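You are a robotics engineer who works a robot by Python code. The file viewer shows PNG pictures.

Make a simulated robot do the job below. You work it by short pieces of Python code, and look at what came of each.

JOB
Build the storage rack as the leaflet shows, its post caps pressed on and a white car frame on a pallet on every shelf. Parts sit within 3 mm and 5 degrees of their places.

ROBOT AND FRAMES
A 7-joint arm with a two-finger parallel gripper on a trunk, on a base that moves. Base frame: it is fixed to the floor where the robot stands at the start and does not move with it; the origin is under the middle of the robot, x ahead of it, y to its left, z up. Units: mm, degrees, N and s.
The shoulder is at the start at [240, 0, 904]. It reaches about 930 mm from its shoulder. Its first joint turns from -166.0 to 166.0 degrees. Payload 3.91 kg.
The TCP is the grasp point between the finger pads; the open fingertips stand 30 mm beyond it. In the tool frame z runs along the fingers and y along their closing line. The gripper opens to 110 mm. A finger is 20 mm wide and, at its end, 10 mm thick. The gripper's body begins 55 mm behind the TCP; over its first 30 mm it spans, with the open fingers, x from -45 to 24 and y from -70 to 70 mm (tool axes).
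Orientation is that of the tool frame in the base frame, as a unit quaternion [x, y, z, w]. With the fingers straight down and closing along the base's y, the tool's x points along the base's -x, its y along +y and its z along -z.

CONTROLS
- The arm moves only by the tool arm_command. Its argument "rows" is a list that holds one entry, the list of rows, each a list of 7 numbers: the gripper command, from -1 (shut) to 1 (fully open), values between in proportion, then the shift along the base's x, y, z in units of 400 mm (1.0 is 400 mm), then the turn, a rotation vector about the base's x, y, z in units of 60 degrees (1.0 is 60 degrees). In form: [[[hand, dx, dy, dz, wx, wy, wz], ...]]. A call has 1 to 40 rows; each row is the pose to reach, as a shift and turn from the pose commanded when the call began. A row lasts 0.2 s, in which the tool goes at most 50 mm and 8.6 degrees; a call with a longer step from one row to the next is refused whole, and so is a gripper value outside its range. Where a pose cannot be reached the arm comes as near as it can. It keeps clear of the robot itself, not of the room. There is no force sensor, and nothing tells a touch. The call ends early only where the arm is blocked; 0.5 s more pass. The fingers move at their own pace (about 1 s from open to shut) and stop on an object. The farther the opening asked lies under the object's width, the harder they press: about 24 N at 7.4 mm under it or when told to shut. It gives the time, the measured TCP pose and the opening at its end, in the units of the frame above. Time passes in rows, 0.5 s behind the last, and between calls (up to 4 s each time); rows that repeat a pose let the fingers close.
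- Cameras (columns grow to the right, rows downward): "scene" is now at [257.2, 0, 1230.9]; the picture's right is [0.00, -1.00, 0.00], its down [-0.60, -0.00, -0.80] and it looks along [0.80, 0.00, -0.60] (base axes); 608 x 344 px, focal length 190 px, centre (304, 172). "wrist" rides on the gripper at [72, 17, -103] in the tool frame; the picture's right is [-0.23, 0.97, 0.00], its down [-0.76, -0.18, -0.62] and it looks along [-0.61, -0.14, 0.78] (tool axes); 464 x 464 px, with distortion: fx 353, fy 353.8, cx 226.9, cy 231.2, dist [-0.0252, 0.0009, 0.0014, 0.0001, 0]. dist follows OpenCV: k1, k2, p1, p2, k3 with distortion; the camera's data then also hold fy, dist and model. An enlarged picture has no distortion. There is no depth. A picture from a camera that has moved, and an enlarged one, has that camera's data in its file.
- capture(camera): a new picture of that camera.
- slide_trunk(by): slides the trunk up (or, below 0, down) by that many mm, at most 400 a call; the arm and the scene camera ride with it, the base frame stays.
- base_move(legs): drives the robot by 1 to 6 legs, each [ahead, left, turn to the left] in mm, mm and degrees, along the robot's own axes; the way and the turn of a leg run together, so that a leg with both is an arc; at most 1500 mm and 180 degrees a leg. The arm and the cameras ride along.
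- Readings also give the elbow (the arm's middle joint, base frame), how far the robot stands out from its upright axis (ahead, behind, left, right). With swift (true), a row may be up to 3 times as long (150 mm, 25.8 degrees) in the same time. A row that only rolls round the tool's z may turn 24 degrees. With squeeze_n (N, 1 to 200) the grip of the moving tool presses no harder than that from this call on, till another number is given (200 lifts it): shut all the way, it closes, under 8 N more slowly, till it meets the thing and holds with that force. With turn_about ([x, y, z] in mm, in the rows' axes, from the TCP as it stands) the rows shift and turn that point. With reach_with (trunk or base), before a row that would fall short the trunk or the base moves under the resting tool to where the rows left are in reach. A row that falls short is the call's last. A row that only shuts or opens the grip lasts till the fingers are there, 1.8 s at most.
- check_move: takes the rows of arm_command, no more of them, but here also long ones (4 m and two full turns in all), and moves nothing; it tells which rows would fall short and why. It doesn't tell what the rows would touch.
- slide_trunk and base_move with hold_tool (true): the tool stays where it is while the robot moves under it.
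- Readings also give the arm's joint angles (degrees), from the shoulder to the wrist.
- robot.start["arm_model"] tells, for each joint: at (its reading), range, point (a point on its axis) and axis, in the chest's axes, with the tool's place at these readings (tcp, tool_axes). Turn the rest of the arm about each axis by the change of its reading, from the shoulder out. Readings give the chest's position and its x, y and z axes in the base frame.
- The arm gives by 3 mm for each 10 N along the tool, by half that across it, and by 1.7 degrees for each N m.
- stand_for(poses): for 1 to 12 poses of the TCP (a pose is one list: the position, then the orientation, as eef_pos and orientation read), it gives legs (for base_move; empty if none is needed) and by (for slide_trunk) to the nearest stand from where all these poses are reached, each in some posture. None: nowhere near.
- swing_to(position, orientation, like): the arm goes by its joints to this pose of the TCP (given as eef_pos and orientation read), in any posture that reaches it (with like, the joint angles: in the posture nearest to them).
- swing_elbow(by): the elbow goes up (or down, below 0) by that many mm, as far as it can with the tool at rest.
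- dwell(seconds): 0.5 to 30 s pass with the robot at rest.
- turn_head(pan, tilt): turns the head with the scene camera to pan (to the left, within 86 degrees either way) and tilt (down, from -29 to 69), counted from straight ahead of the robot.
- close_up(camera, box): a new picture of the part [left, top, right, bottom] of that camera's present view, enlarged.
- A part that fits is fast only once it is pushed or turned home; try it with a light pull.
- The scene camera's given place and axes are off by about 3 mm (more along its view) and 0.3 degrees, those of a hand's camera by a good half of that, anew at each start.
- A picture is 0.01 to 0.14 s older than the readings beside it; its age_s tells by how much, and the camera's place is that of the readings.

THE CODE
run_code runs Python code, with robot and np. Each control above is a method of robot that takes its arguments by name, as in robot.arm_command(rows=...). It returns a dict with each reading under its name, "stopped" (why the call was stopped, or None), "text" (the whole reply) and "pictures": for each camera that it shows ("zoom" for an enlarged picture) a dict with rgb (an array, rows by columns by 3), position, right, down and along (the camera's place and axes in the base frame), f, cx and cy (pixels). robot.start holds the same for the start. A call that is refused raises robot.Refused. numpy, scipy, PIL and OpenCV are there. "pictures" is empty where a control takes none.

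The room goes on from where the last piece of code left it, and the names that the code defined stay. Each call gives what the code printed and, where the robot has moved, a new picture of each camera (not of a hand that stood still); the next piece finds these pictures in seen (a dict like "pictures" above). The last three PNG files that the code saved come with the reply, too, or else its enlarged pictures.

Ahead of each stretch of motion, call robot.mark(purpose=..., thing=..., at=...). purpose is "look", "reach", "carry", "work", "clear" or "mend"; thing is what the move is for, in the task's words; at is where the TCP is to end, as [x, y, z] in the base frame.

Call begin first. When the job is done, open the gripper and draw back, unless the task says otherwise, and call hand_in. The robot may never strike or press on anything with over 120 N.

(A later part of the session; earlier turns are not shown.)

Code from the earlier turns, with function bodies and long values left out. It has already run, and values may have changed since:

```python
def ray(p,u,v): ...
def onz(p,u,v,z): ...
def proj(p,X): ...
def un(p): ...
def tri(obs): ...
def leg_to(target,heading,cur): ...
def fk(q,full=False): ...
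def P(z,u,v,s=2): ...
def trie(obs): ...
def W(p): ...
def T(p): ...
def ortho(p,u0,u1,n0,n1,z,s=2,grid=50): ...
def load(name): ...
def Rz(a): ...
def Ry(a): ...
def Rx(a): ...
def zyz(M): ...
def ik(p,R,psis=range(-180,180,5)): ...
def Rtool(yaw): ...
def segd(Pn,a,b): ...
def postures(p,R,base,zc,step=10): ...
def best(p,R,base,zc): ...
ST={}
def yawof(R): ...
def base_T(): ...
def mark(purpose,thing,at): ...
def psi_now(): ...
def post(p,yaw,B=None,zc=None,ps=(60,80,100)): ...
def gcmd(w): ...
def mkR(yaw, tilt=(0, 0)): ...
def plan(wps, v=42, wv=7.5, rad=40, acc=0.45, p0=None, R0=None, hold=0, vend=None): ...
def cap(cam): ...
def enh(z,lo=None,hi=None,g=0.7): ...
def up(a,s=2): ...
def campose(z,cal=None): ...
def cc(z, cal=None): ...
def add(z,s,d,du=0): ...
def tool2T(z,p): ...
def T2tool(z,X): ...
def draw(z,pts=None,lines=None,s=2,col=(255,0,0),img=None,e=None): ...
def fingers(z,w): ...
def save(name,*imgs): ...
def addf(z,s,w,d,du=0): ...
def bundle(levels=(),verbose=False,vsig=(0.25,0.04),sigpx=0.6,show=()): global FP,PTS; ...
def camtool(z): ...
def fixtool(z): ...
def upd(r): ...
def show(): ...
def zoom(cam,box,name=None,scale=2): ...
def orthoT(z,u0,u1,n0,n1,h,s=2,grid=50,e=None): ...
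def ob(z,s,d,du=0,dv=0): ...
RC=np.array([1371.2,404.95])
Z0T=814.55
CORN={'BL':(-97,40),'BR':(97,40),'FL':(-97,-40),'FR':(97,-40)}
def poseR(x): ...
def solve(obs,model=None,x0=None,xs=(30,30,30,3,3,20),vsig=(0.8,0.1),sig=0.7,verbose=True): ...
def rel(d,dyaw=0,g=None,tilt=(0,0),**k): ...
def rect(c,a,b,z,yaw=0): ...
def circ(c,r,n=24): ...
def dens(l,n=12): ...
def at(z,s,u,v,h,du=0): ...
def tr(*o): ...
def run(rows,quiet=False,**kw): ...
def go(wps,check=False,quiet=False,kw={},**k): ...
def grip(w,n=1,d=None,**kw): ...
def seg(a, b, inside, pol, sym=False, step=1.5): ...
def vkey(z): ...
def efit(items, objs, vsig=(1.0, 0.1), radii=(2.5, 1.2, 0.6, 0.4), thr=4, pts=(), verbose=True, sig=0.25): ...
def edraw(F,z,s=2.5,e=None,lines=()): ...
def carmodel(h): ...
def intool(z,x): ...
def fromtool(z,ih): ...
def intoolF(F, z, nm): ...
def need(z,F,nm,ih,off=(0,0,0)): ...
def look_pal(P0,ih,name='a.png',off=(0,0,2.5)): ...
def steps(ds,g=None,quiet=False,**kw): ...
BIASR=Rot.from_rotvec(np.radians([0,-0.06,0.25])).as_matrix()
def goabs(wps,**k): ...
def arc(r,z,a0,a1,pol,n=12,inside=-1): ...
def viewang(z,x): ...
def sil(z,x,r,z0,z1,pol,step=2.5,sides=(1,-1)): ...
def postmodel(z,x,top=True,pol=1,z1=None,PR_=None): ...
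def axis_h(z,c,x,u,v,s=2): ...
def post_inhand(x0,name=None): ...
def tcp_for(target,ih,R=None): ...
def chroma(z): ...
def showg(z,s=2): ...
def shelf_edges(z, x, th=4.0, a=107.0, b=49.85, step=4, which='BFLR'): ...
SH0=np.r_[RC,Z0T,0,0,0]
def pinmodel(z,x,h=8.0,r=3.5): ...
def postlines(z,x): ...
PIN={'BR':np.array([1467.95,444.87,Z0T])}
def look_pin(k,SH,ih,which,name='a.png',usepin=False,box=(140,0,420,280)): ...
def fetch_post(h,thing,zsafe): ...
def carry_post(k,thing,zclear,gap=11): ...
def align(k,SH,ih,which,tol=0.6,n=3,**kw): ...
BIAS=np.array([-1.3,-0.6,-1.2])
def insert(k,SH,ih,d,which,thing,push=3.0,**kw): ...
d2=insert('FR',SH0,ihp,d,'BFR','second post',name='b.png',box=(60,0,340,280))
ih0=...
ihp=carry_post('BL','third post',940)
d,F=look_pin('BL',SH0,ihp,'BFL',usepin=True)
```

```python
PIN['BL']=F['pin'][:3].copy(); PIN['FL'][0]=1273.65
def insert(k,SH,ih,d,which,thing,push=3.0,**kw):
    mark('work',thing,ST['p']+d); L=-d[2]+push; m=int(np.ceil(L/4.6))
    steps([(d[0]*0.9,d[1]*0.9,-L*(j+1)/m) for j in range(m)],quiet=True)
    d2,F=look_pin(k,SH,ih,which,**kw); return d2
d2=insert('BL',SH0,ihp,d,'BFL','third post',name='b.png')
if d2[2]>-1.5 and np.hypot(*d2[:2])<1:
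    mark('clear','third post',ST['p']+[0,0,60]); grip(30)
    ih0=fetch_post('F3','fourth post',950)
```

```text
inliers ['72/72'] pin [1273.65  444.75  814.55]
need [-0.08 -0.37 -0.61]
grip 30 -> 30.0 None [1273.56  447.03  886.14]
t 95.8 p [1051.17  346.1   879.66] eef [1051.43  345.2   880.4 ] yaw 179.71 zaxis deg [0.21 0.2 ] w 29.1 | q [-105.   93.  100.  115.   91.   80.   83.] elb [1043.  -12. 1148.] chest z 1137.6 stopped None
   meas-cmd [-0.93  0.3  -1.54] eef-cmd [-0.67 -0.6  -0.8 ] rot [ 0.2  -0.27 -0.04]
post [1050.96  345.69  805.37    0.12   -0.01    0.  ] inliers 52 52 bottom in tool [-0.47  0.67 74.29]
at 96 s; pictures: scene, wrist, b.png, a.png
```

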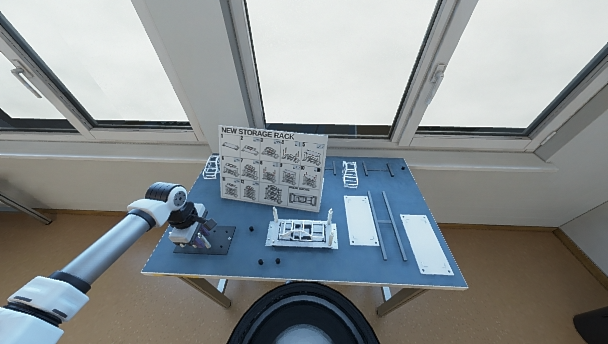

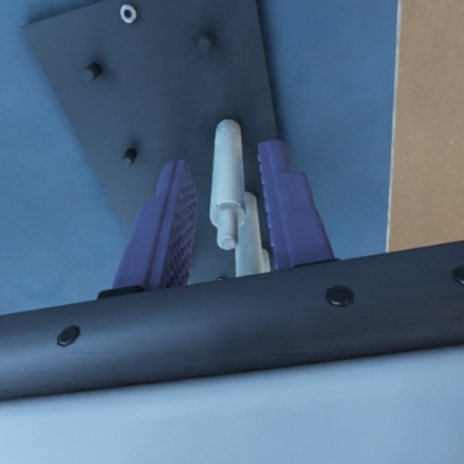

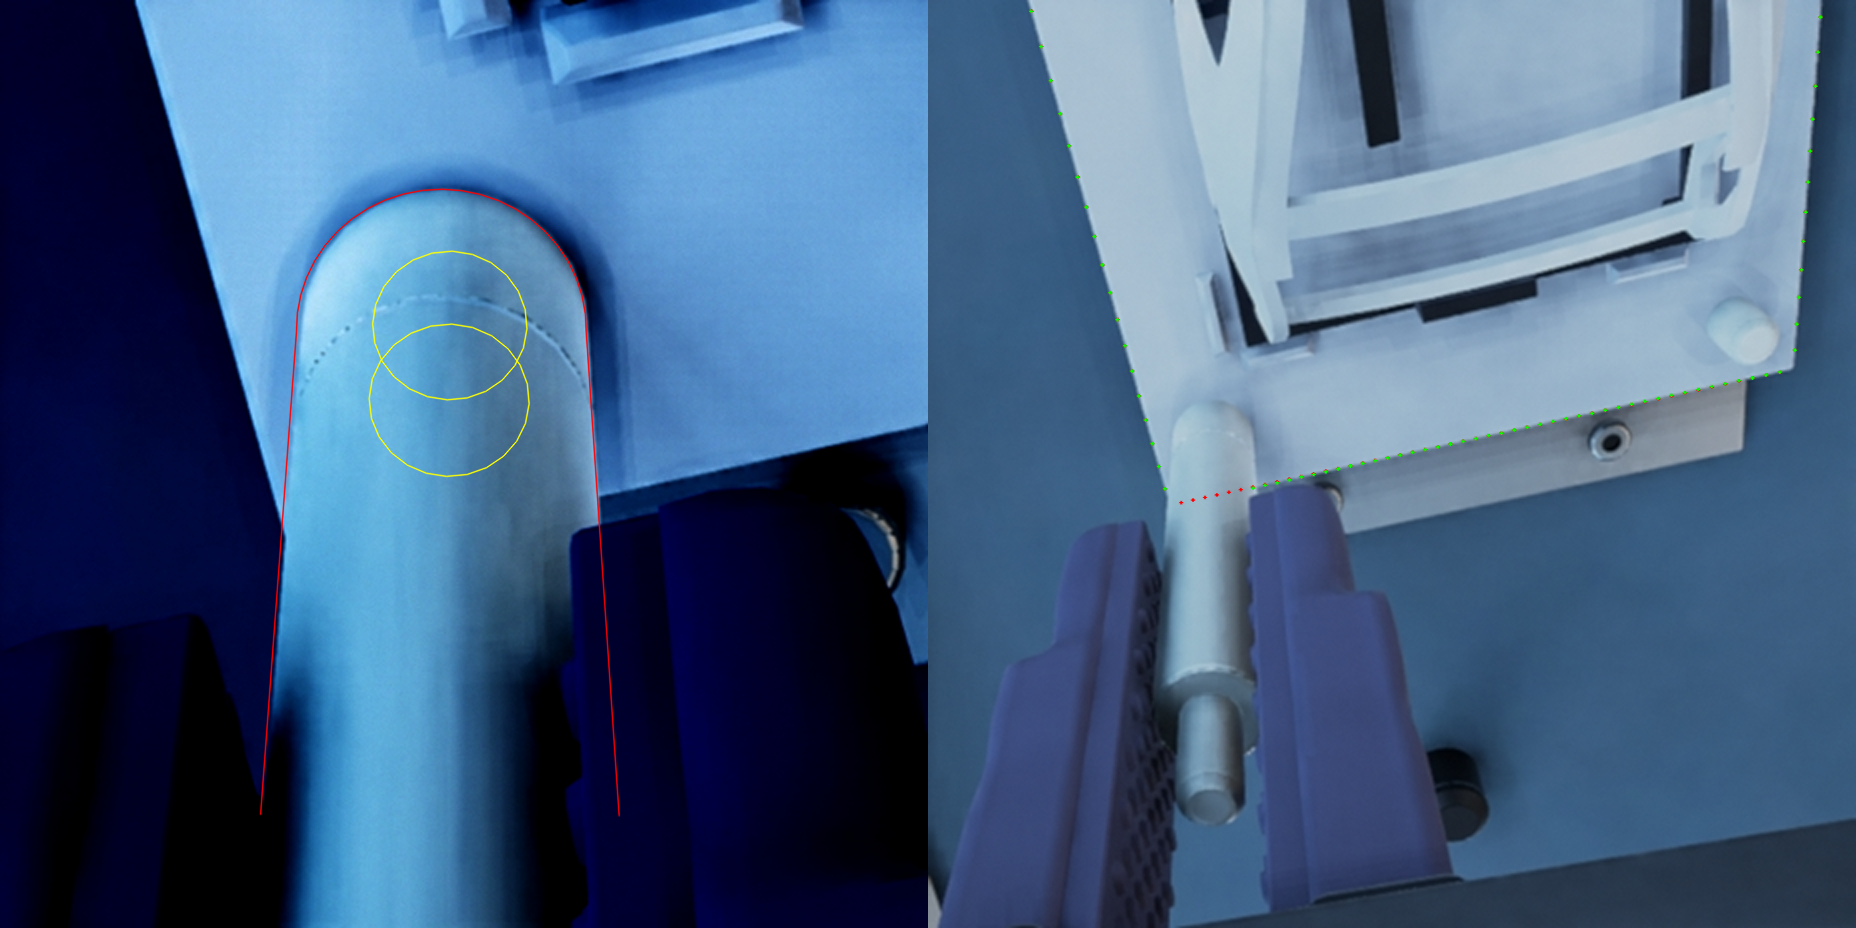

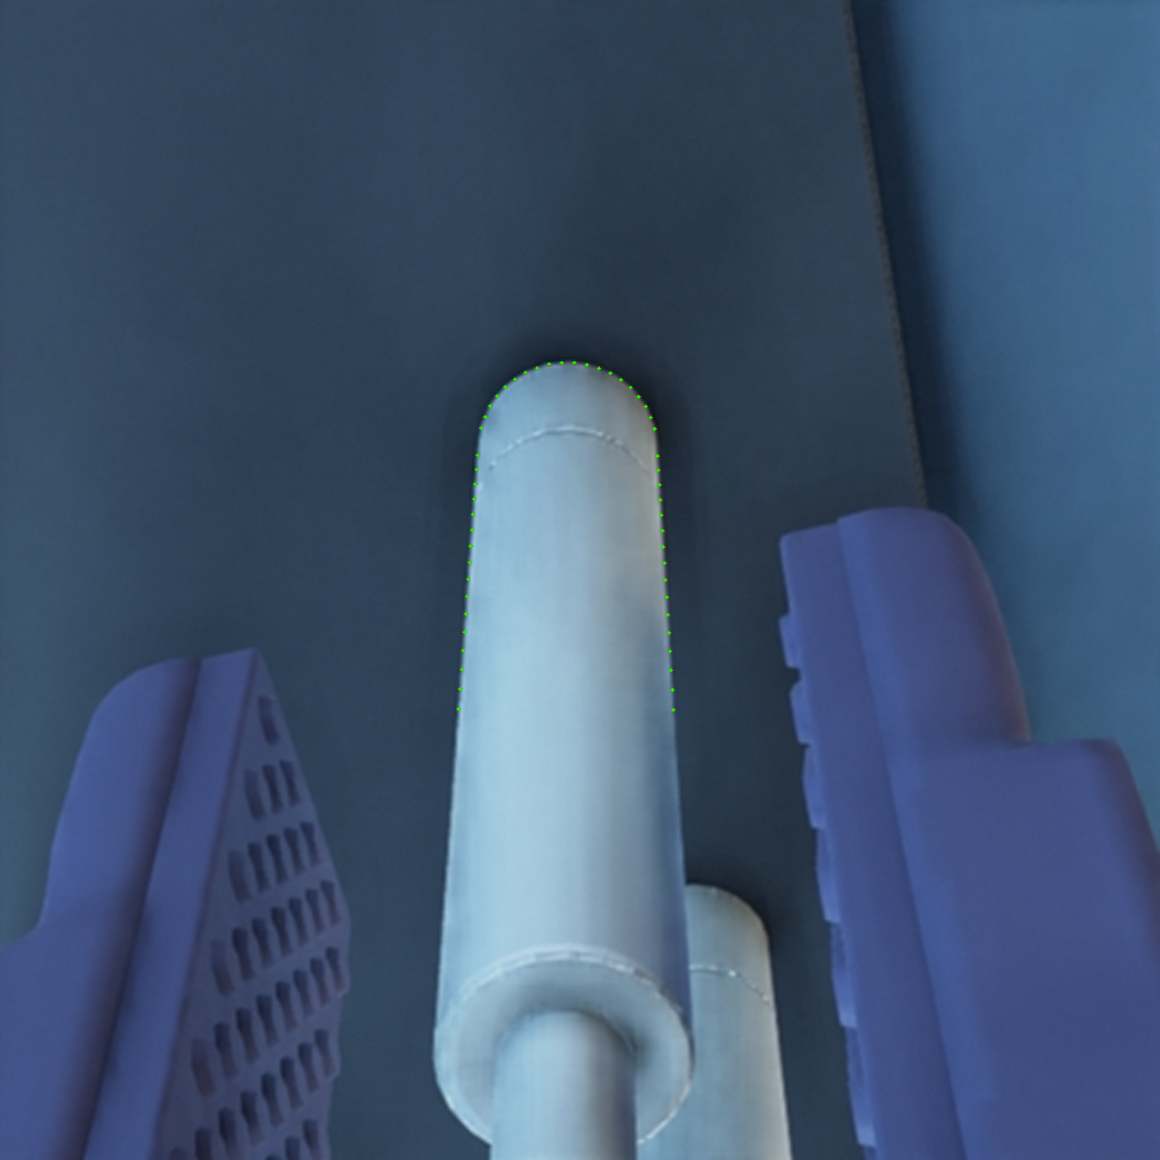

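```python
shS=zoom('scene',[325,190,426,250]); sh2S=zoom('scene',[370,212,476,278])
save('b.png',orthoT(shS,1520,1730,320,640,803,3,10),orthoT(sh2S,1690,1880,250,570,803,3,10))
ihp=carry_post('FL','fourth post',940)
d,F=look_pin('FL',SH0,ihp,'BFL',usepin=True,box=(40,0,320,280))
```

```text
grip 0 -> 12.2 None [1051.24  346.18  879.77]
post [1050.99  346.15  805.47    0.04   -0.     -0.  ] inliers 44 52 bottom in tool [-0.51  0.31 74.3 ]
t 99.5 p [1273.99  363.45  910.36] eef [1275.38  363.61  910.8 ] yaw 179.86 zaxis deg [0.26 0.13] w 12.2 | q [-88.  96.  98. 139.  92.  80.  43.] elb [1036.   97. 1177.] chest z 1142.4 stopped None
   meas-cmd [-1.46 -2.46 -0.98] eef-cmd [-0.08 -2.3  -0.55] rot [ 0.13 -0.32  0.11]
inliers ['61/62', '32/33'] pin [1273.82  365.08  814.55]
need [ -0.01   1.65 -20.57]
at 100 s; pictures: scene, wrist, b.png, a.png
```

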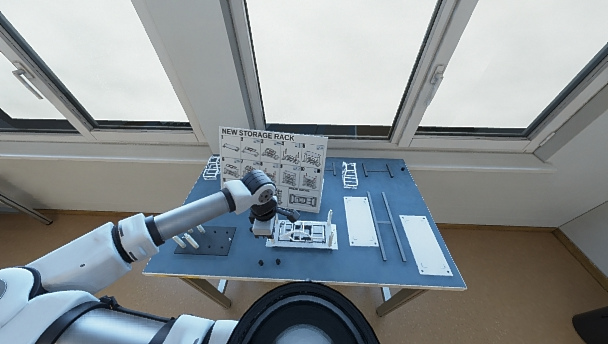

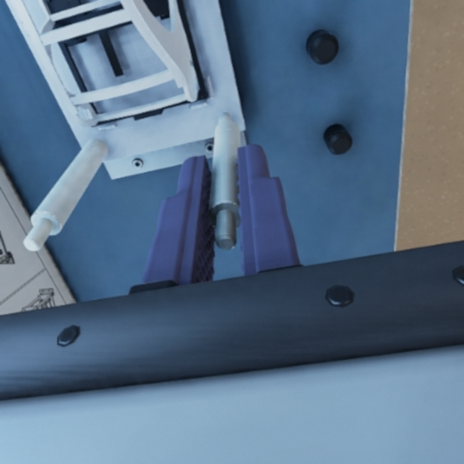

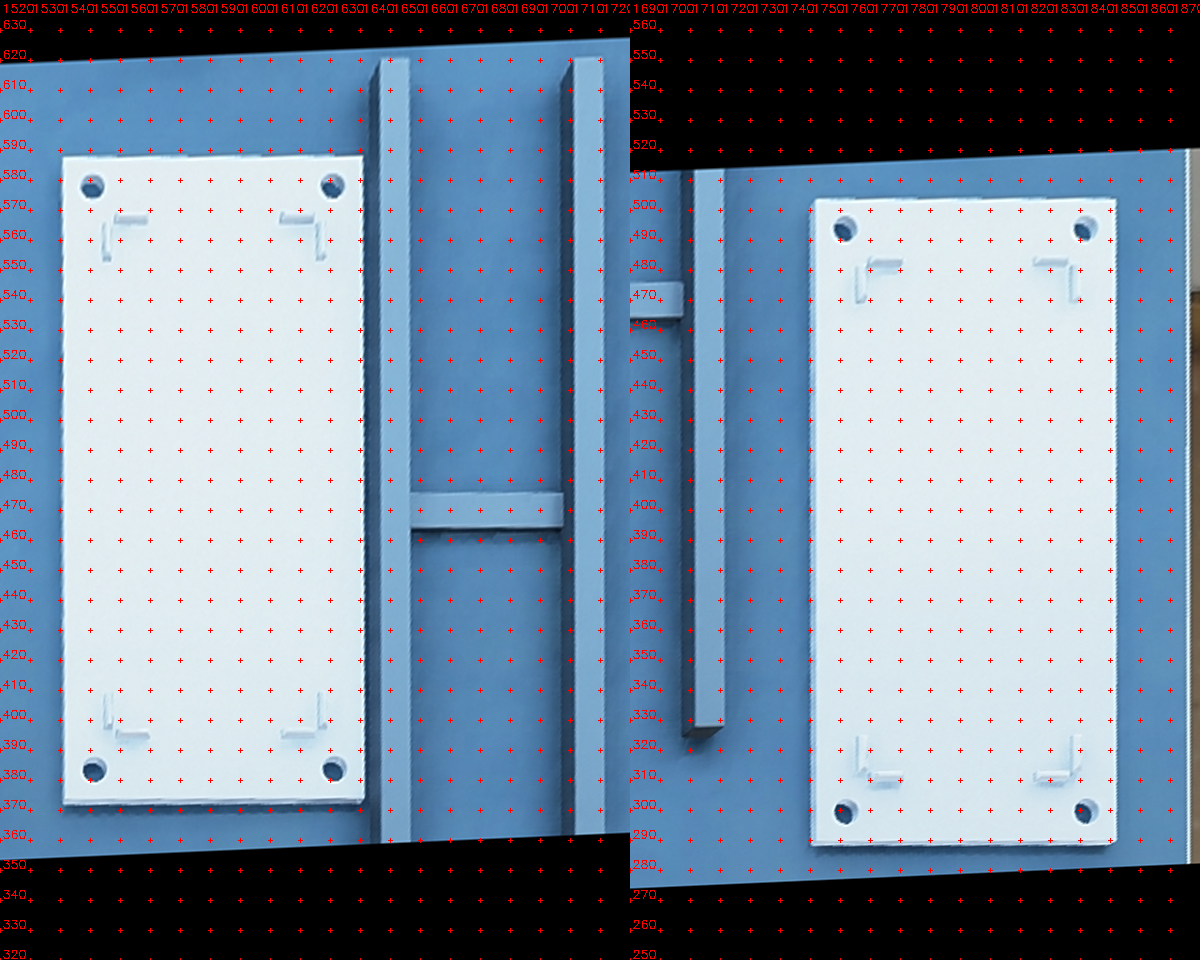

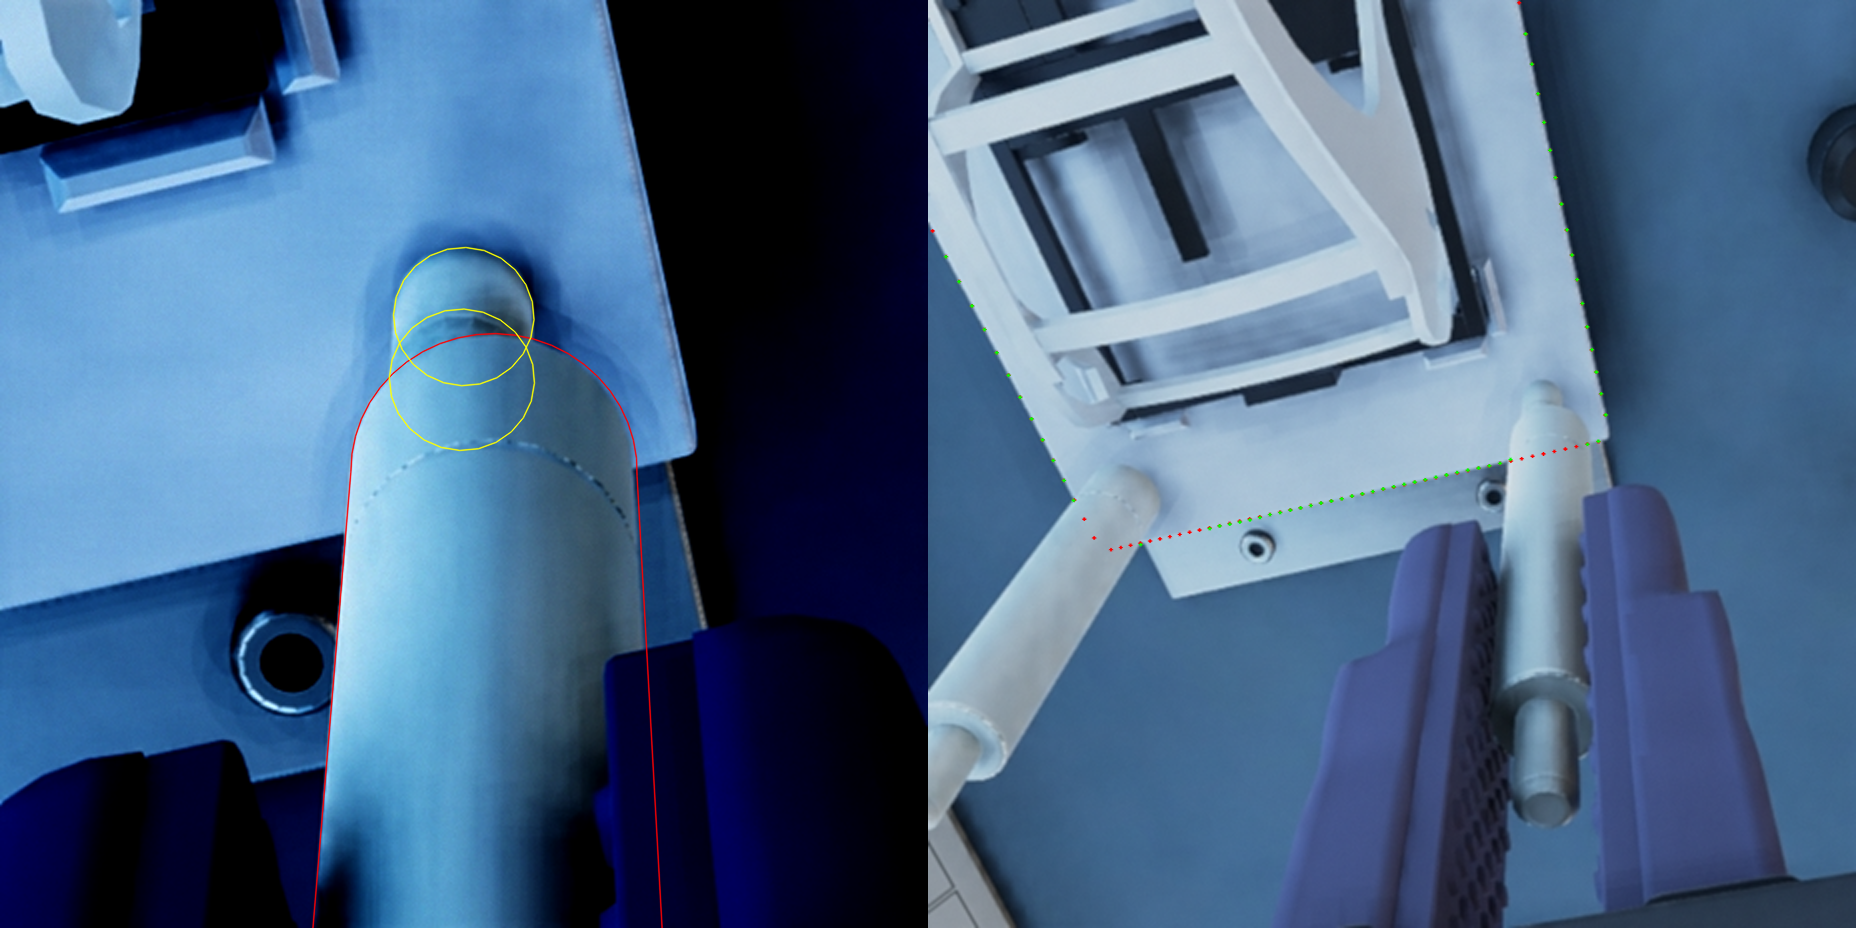

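```python
PIN['FL']=F['pin'][:3].copy()
d=align('FL',SH0,ihp,'BFL',tol=0.7,box=(40,0,320,280))
if np.hypot(*d[:2])<0.8:
    d2=insert('FL',SH0,ihp,d,'BFL','fourth post',name='b.png',box=(40,0,320,280))
    if d2[2]>-1.5 and np.hypot(*d2[:2])<1:
        mark('clear','fourth post',ST['p']+[0,0,60]); grip(30)
post((1801.5,396,832),90,ps=(80,))
post((1371,405,925),180,ps=(80,))
```

```text
inliers ['61/62'] pin [1273.82  365.08  814.55]
need [ -0.02   1.65 -20.57]
inliers ['60/60'] pin [1273.82  365.08  814.55]
need [  0.31  -1.48 -13.3 ]
inliers ['59/60'] pin [1273.82  365.08  814.55]
need [  0.38  -0.43 -12.59]
inliers ['60/61'] pin [1273.82  365.08  814.55]
need [-0.11 -0.18 -0.09]
grip 30 -> 30.0 None [1273.84  364.48  888.93]
(1801.5, 396, 832) 90 psi ok [30] [130]
     80 [   7.   90.  105.   96.  -88.  -75. -101.] clr 152 elb [1453.  425. 1131.]
     80 [  7.  90. 105.  96.  92.  75.  79.] clr 152 elb [1453.  425. 1131.]
(1371, 405, 925) 180 psi ok [60] [110]
     80 [ -68.   98.   96.  136.  -92.  -80. -154.] clr 202 elb [1067.  218. 1191.]
     80 [-68.  98.  96. 136.  88.  80.  26.] clr 202 elb [1067.  218. 1191.]
at 103 s; pictures: scene, wrist, a.png, b.png
```

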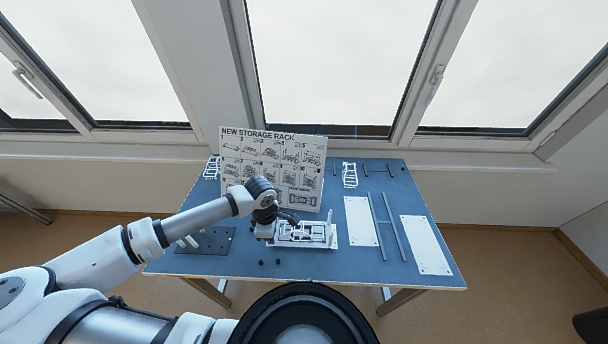

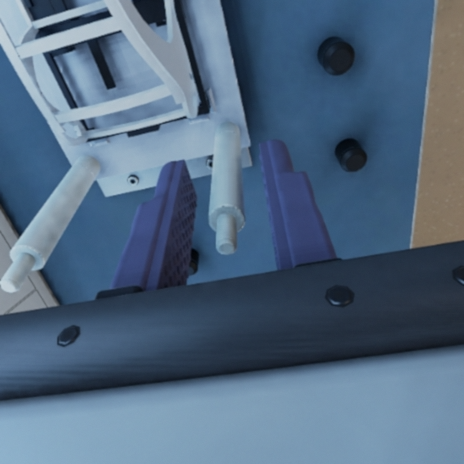

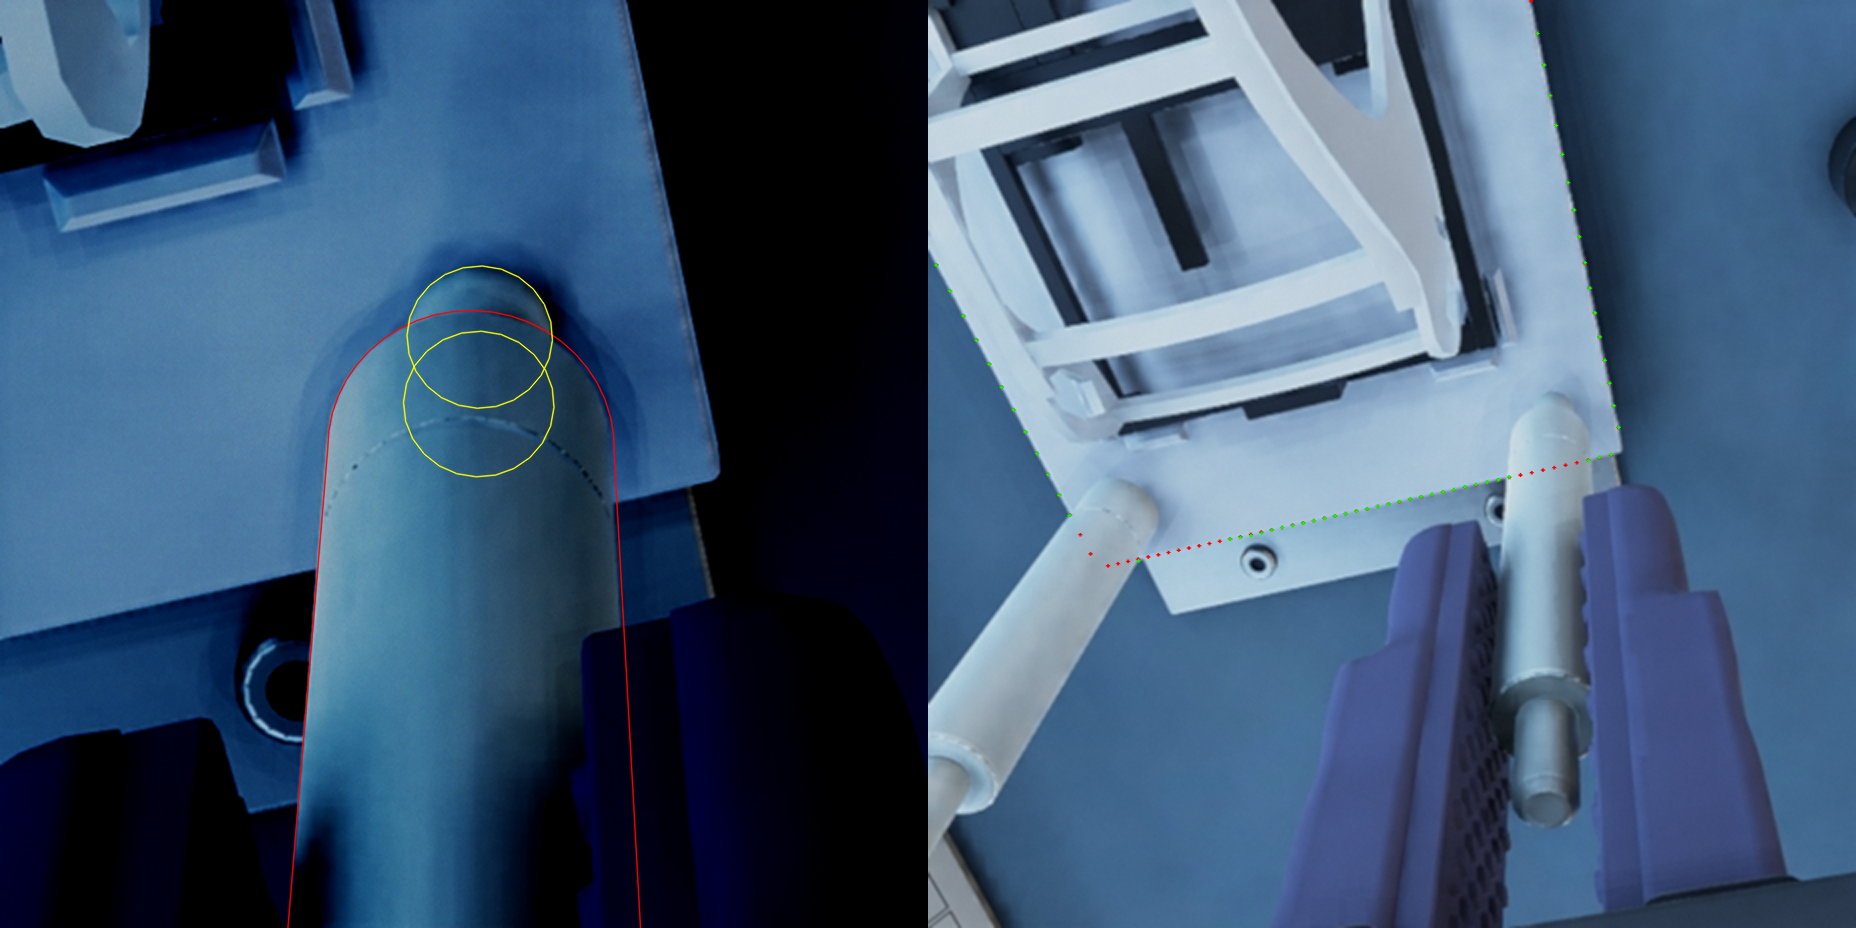

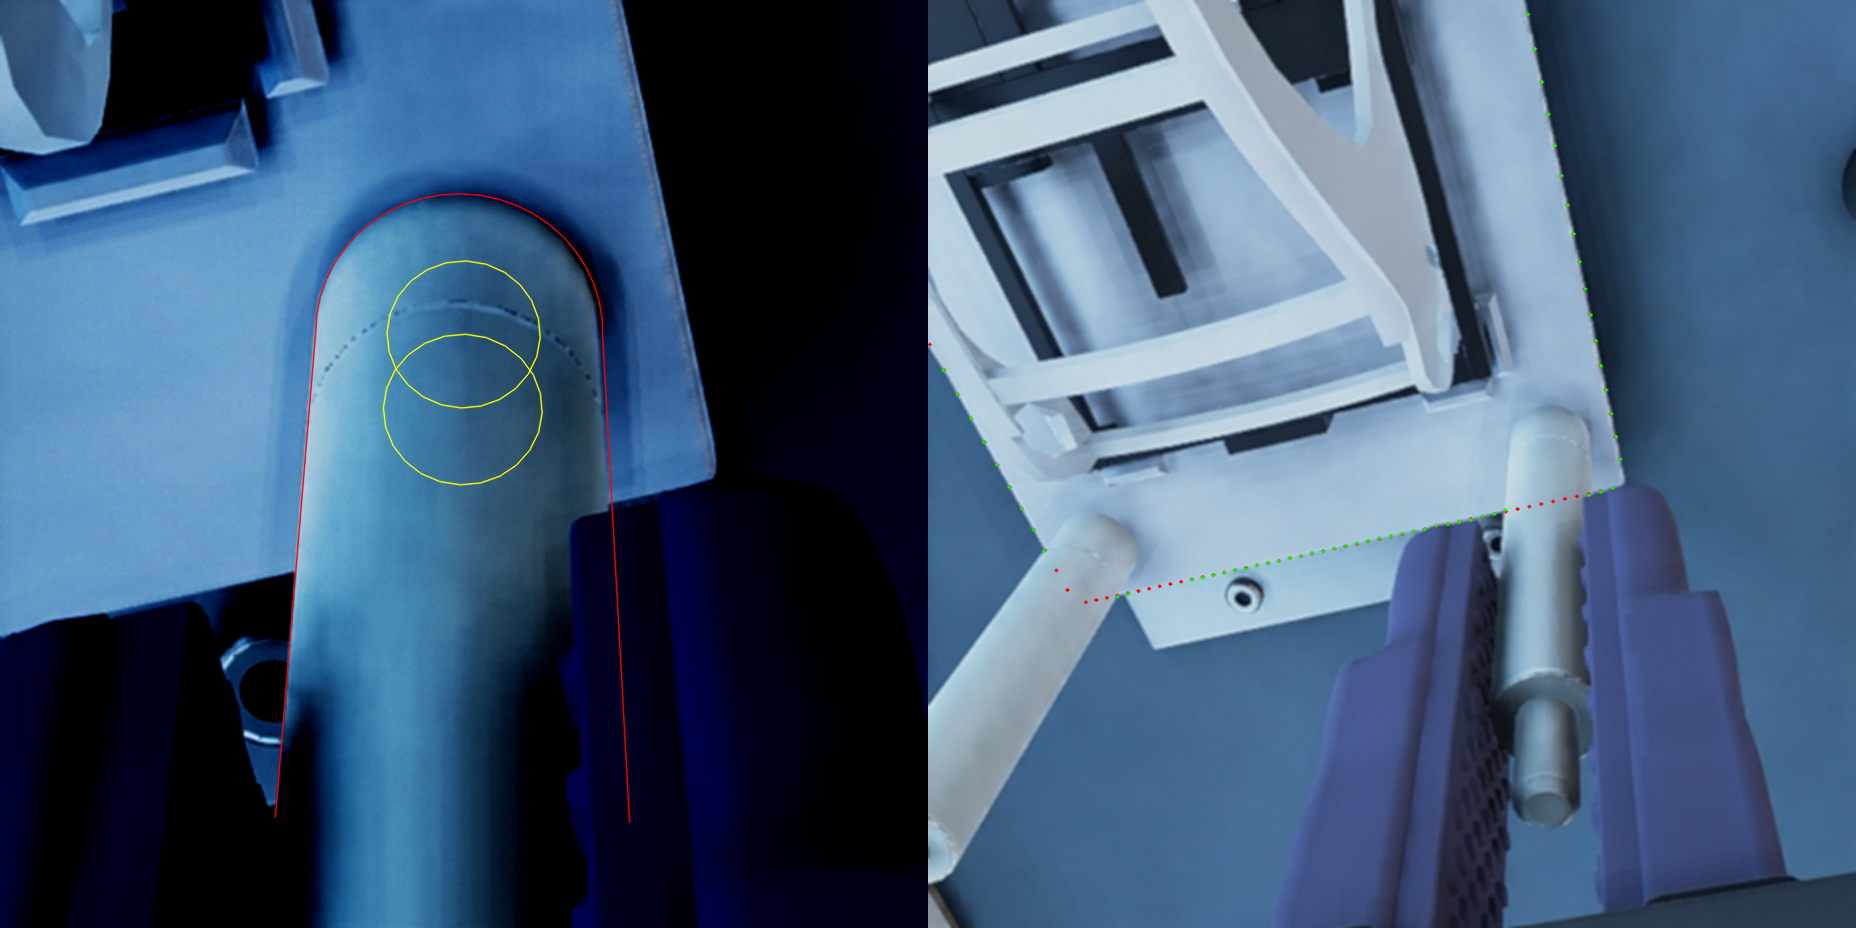

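```python
BIAS=np.array([-1.5,-0.8,-1.2])
mark('reach','first shelf',[1801.5,396,830]); p=ST['cp']+BIAS
goabs([((p[0],p[1],965),180,34),((1560,375,975),135,80),((1801.5,338,935),90,110)],rad=[25,110],check=True)
sw=zoom('wrist',[70,0,370,300],'a.png',2.5)
postsS=zoom('scene',[252,200,353,257],'b.png',3)
```

```text
t 106.9 p [1800.87  338.82  934.18] eef [1800.87  338.45  935.7 ] yaw 89.88 zaxis deg [-0.04 -0.29] w 109.0 | q [  6.  96.  95. 106.  85.  83.  71.] elb [1454.  424. 1176.] chest z 1142.1 stopped None
   meas-cmd [-2.13  0.02 -2.02] eef-cmd [-2.13 -0.35 -0.5 ] rot [-0.35  0.04  0.13]
at 107 s; pictures: scene, wrist, a.png, b.png
```

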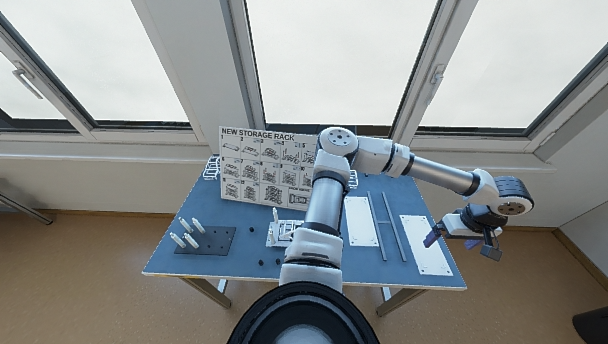

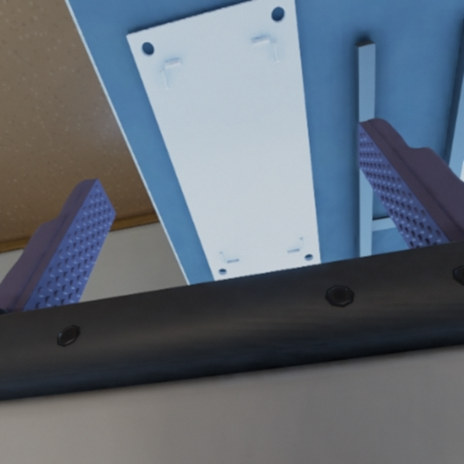

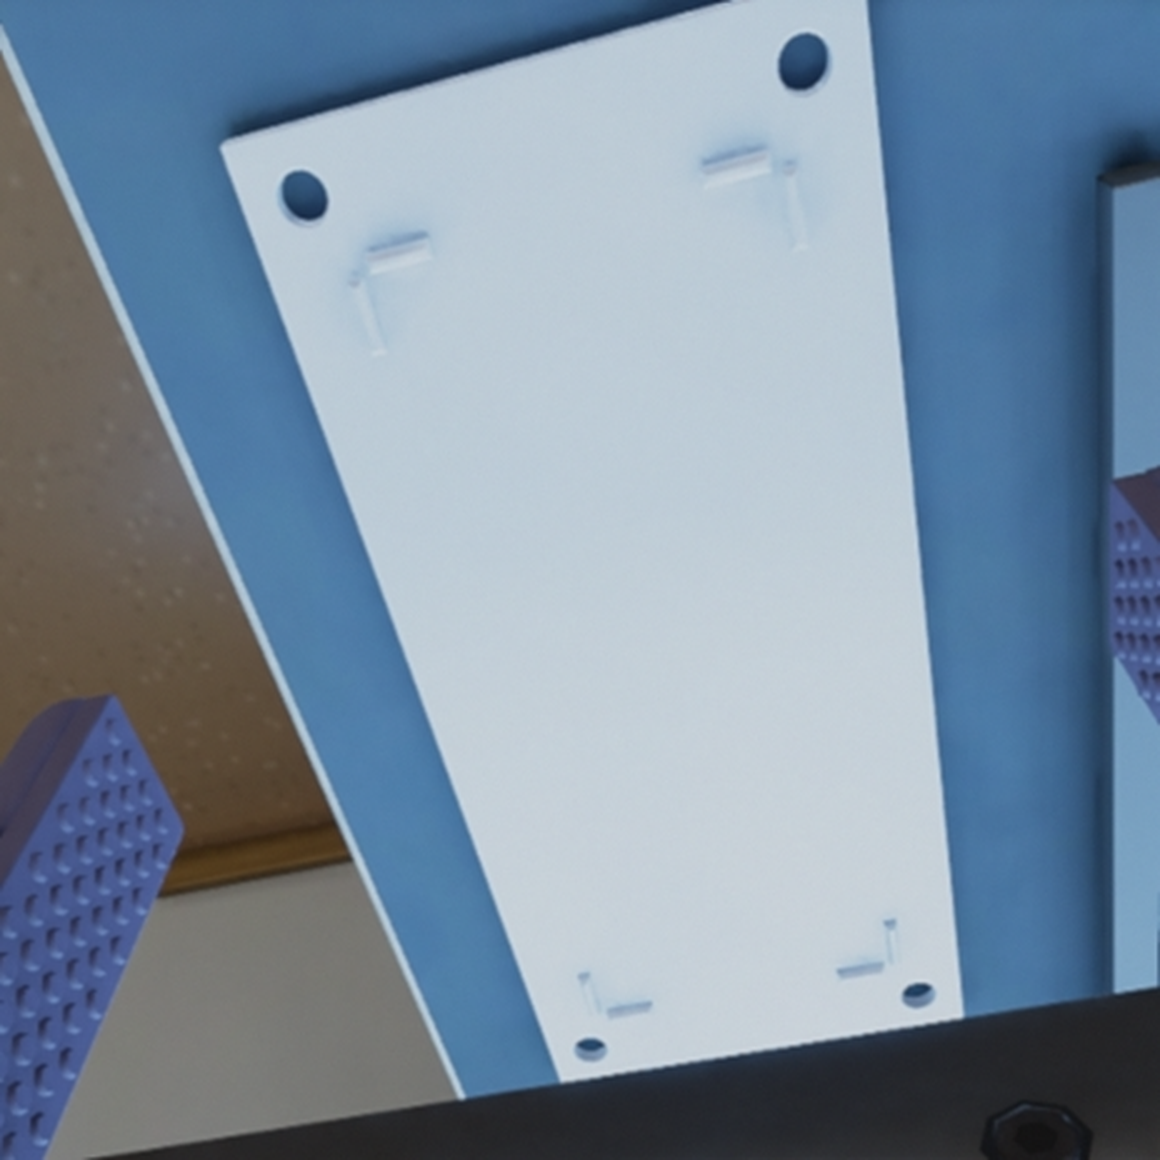

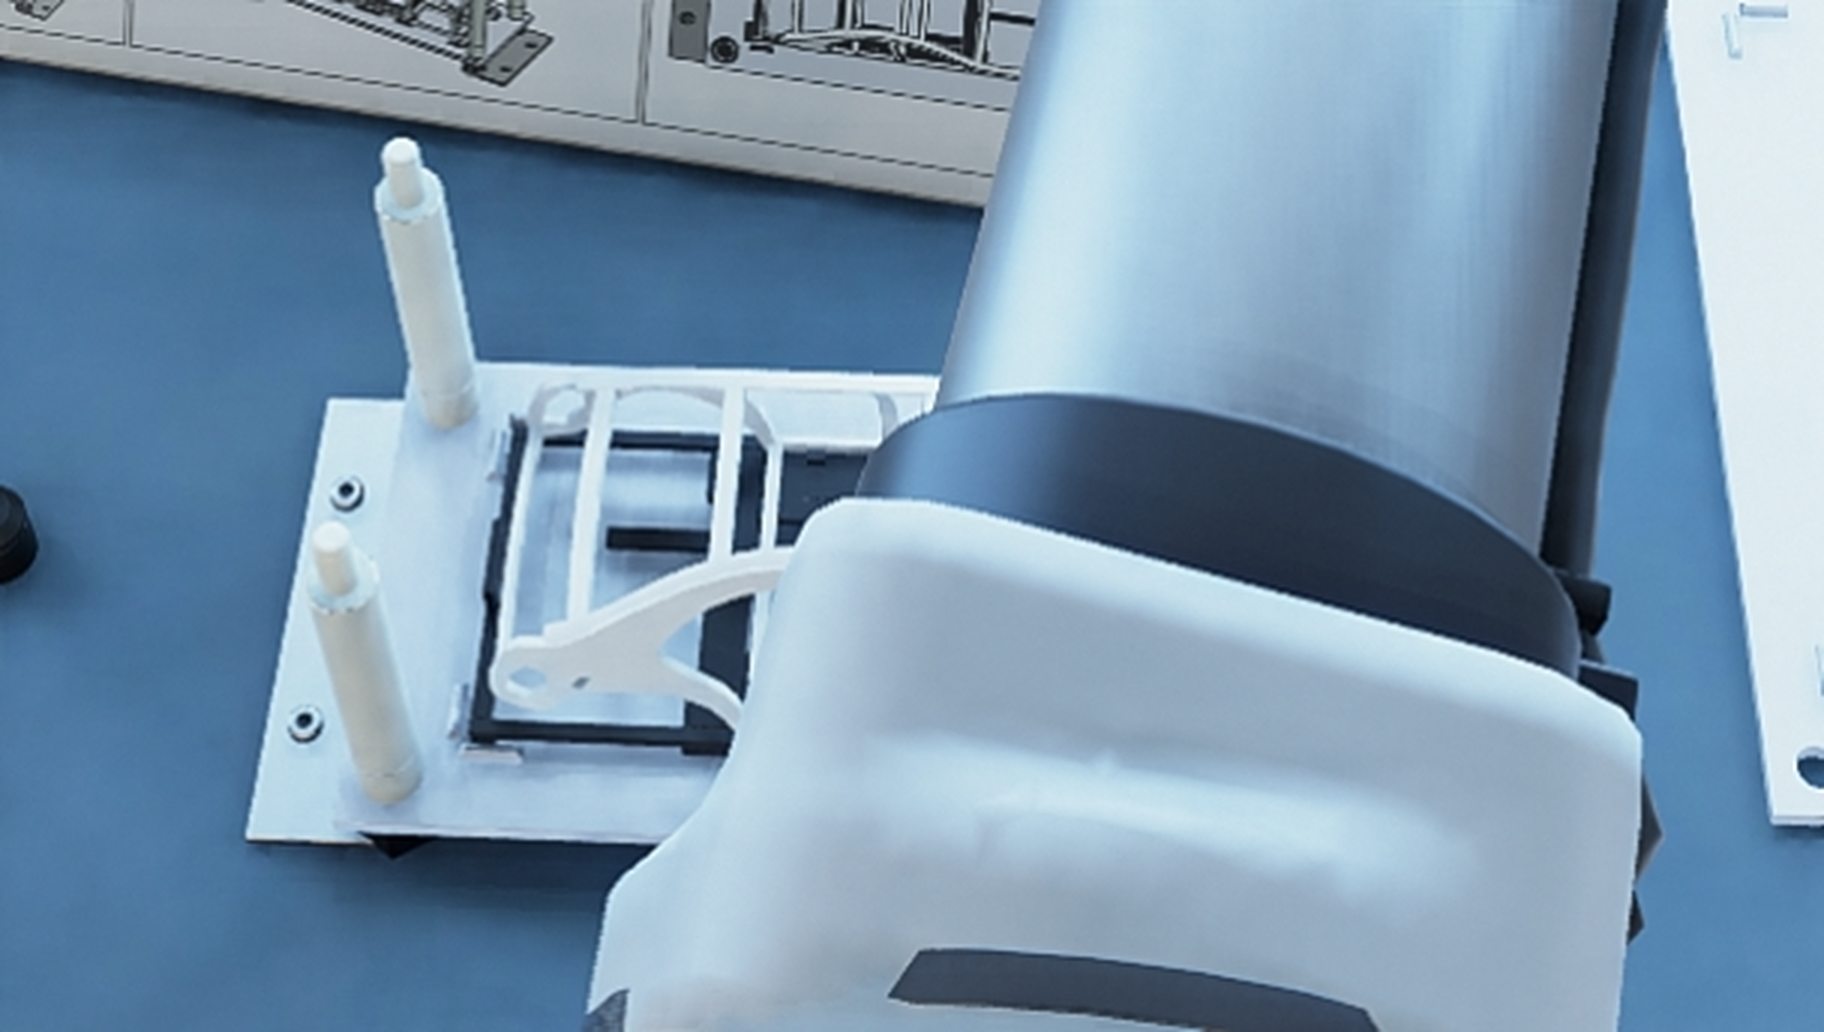

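```python
def holes(z,x,r=4.1,hx=97,hy=40,th=4.0,far=True):
    m=[]; o=poseR(x).T@(cc(z)['position']-np.array(x[:3]))
    for sx in (1,-1):
        for sy in (1,-1):
            c=np.array([sx*hx,sy*hy,0]); a=np.degrees(np.arctan2(o[1]-c[1],o[0]-c[0]))
            for s in arc(r,0,a-70,a+70,1,9,inside=1): s[:3]+=c; m.append(s)
    return m
x0=np.array([1801.5,396,803.4,0,0,-90])
h1=zoom('wrist',[110,10,190,90]); h2=zoom('wrist',[235,0,315,80])
F=efit([(sw,'sh',shelf_edges(sw,x0,which='BFR'))],{'sh':(x0,[5,5,3,0.1,0.1,2])},vsig=(0.01,0.1),radii=(3,1.5,0.8,0.4)); x0=F['sh']
save('b.png',orthoT(h1,1825,1860,280,315,x0[2],25,5,e=(60,220,1)),orthoT(h2,1745,1780,280,315,x0[2],25,5,e=(60,220,1)))
F=efit([(sw,'sh',shelf_edges(sw,x0,which='BFR')+holes(sw,x0))],{'sh':(x0,[5,5,3,0.1,0.1,2])},vsig=(0.01,0.1),radii=(1,0.6,0.4)); SH2=F['sh']
save('a.png',edraw(F,sw))
```

```text
sh [1801.36  396.23  803.52   -0.     -0.    -89.92] sd [0.48 0.34 0.23 0.08 0.1  0.1 ]
 views [('wrist', [-0.0, -0.0, 0.0, -0.0, 0.0, 0.0])]
 edges [('wrist', 'sh', '142/142/154', 0.01)] pts []
sh [1801.32  396.44  803.56   -0.06   -0.01  -89.92] sd [0.46 0.32 0.22 0.08 0.09 0.1 ]
 views [('wrist', [-0.0, -0.0, -0.0, -0.05, 0.02, 0.01])]
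 edges [('wrist', 'sh', '171/178/190', 0.03)] pts []
at 107 s; pictures: b.png, a.png
```

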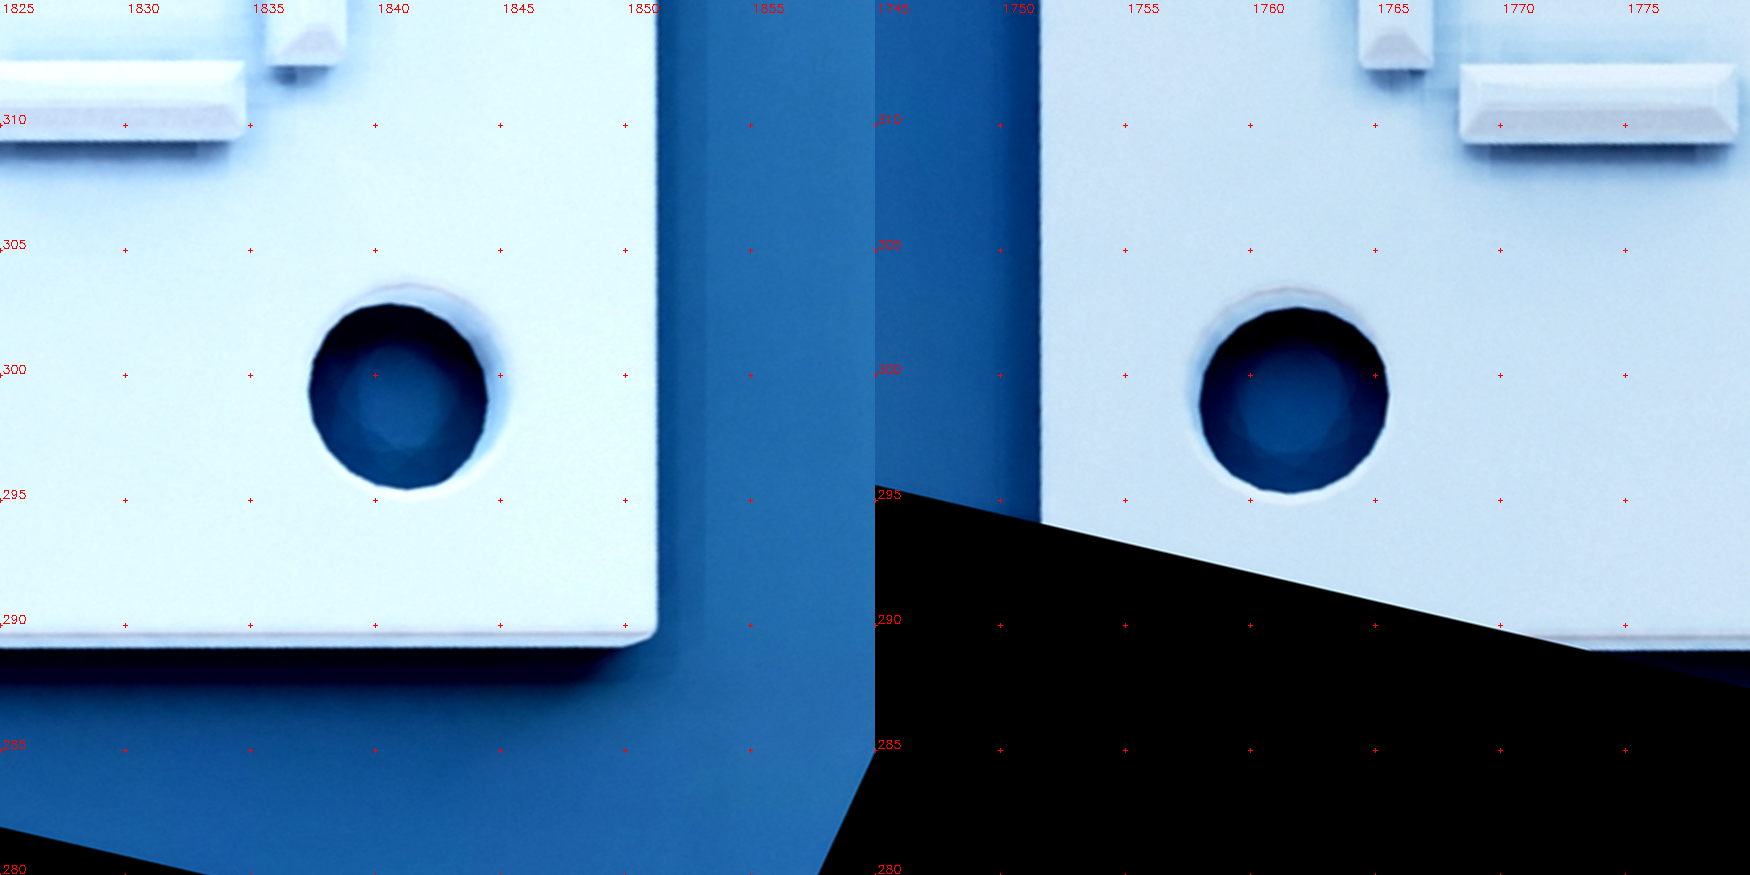

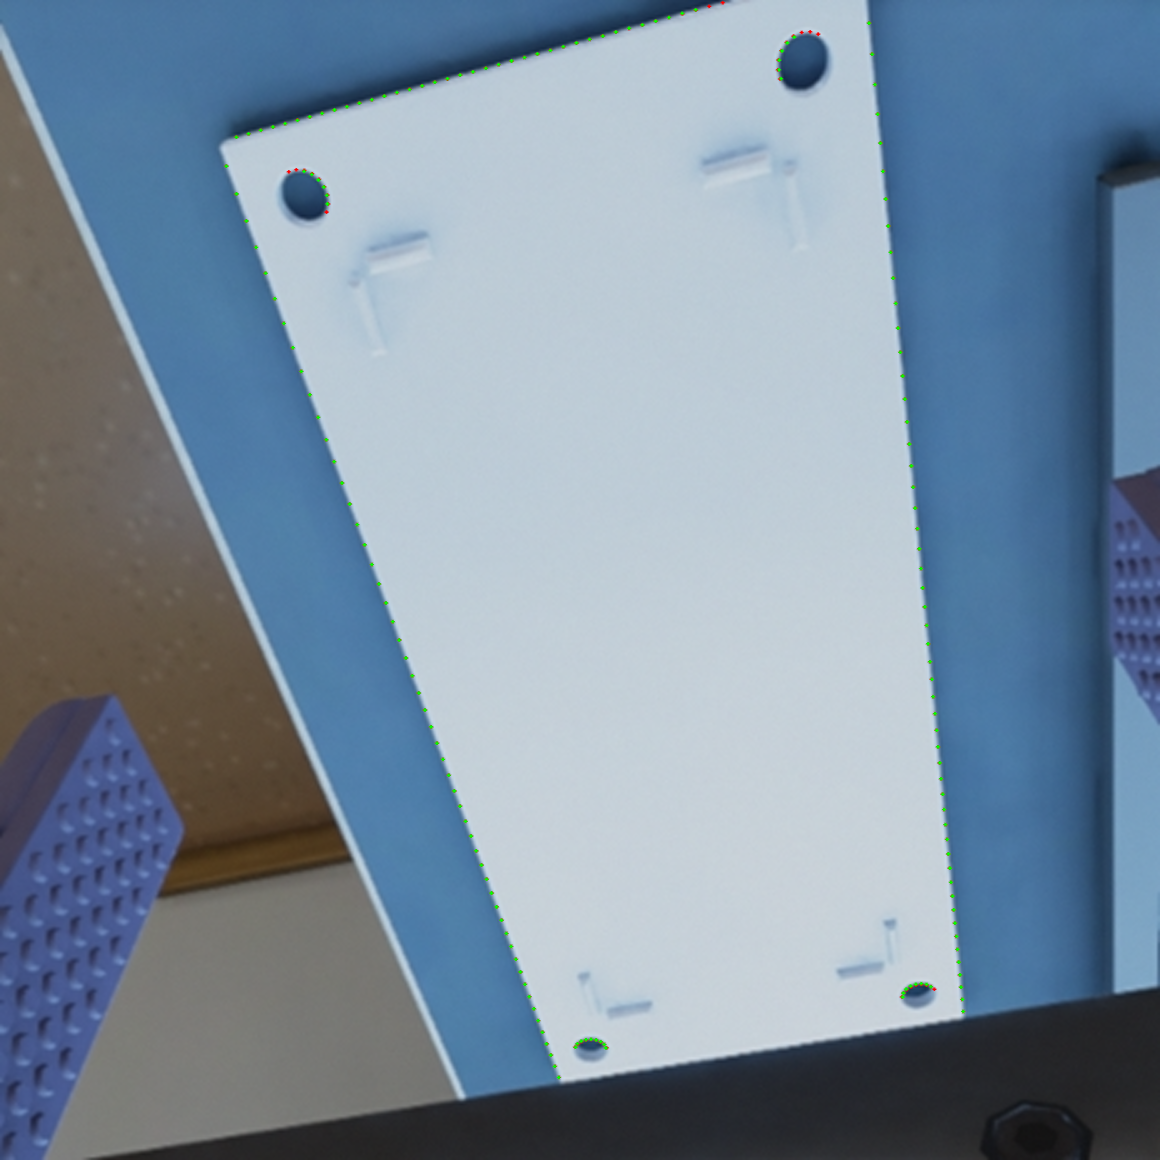

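```python
def look_shelf(x0,name='a.png',which='BF'):
    z=zoom('wrist',[20,0,440,300])
    F=efit([(z,'sh',shelf_edges(z,x0,which=which,step=3))],{'sh':(x0,[4,0.5,2,0.1,0.1,1.5] if abs(abs(x0[5])-90)<20 else [0.5,4,2,0.1,0.1,1.5])},vsig=(0.01,0.1),radii=(3,1.5,0.8,0.4),verbose=False)
    t=intoolF(F,z,'sh'); x=fromtool(z,t); print('shelf',x,'in tool',t[0],f"{(abs(F['_er'][0])<0.25).sum()}/{len(F['_er'][0])}")
    if name: save(name,edraw(F,z))
    return x,t
goabs([((1801.3,396.3,875),90.1,110),((1801.3,396.3,846),90.1,110)],v=35,rad=18,vend=8)
x,t=look_shelf(SH2)
```

```text
t 108.7 p [1803.06  398.16  846.5 ] eef [1802.11  397.27  846.5 ] yaw 89.97 zaxis deg [ 0.02 -0.21] w 109.0 | q [  6.  90. 102.  97.  91.  78.  80.] elb [1450.  427. 1131.] chest z 1134.7 stopped None
   meas-cmd [ 0.26  1.06 -0.7 ] eef-cmd [-0.69  0.17 -0.7 ] rot [-0.21 -0.08  0.12]
shelf [1801.8   396.5   803.74   -0.01   -0.02  -89.92] in tool [ 1.51  1.28 42.76] 94/94
at 109 s; pictures: scene, wrist, a.png
```

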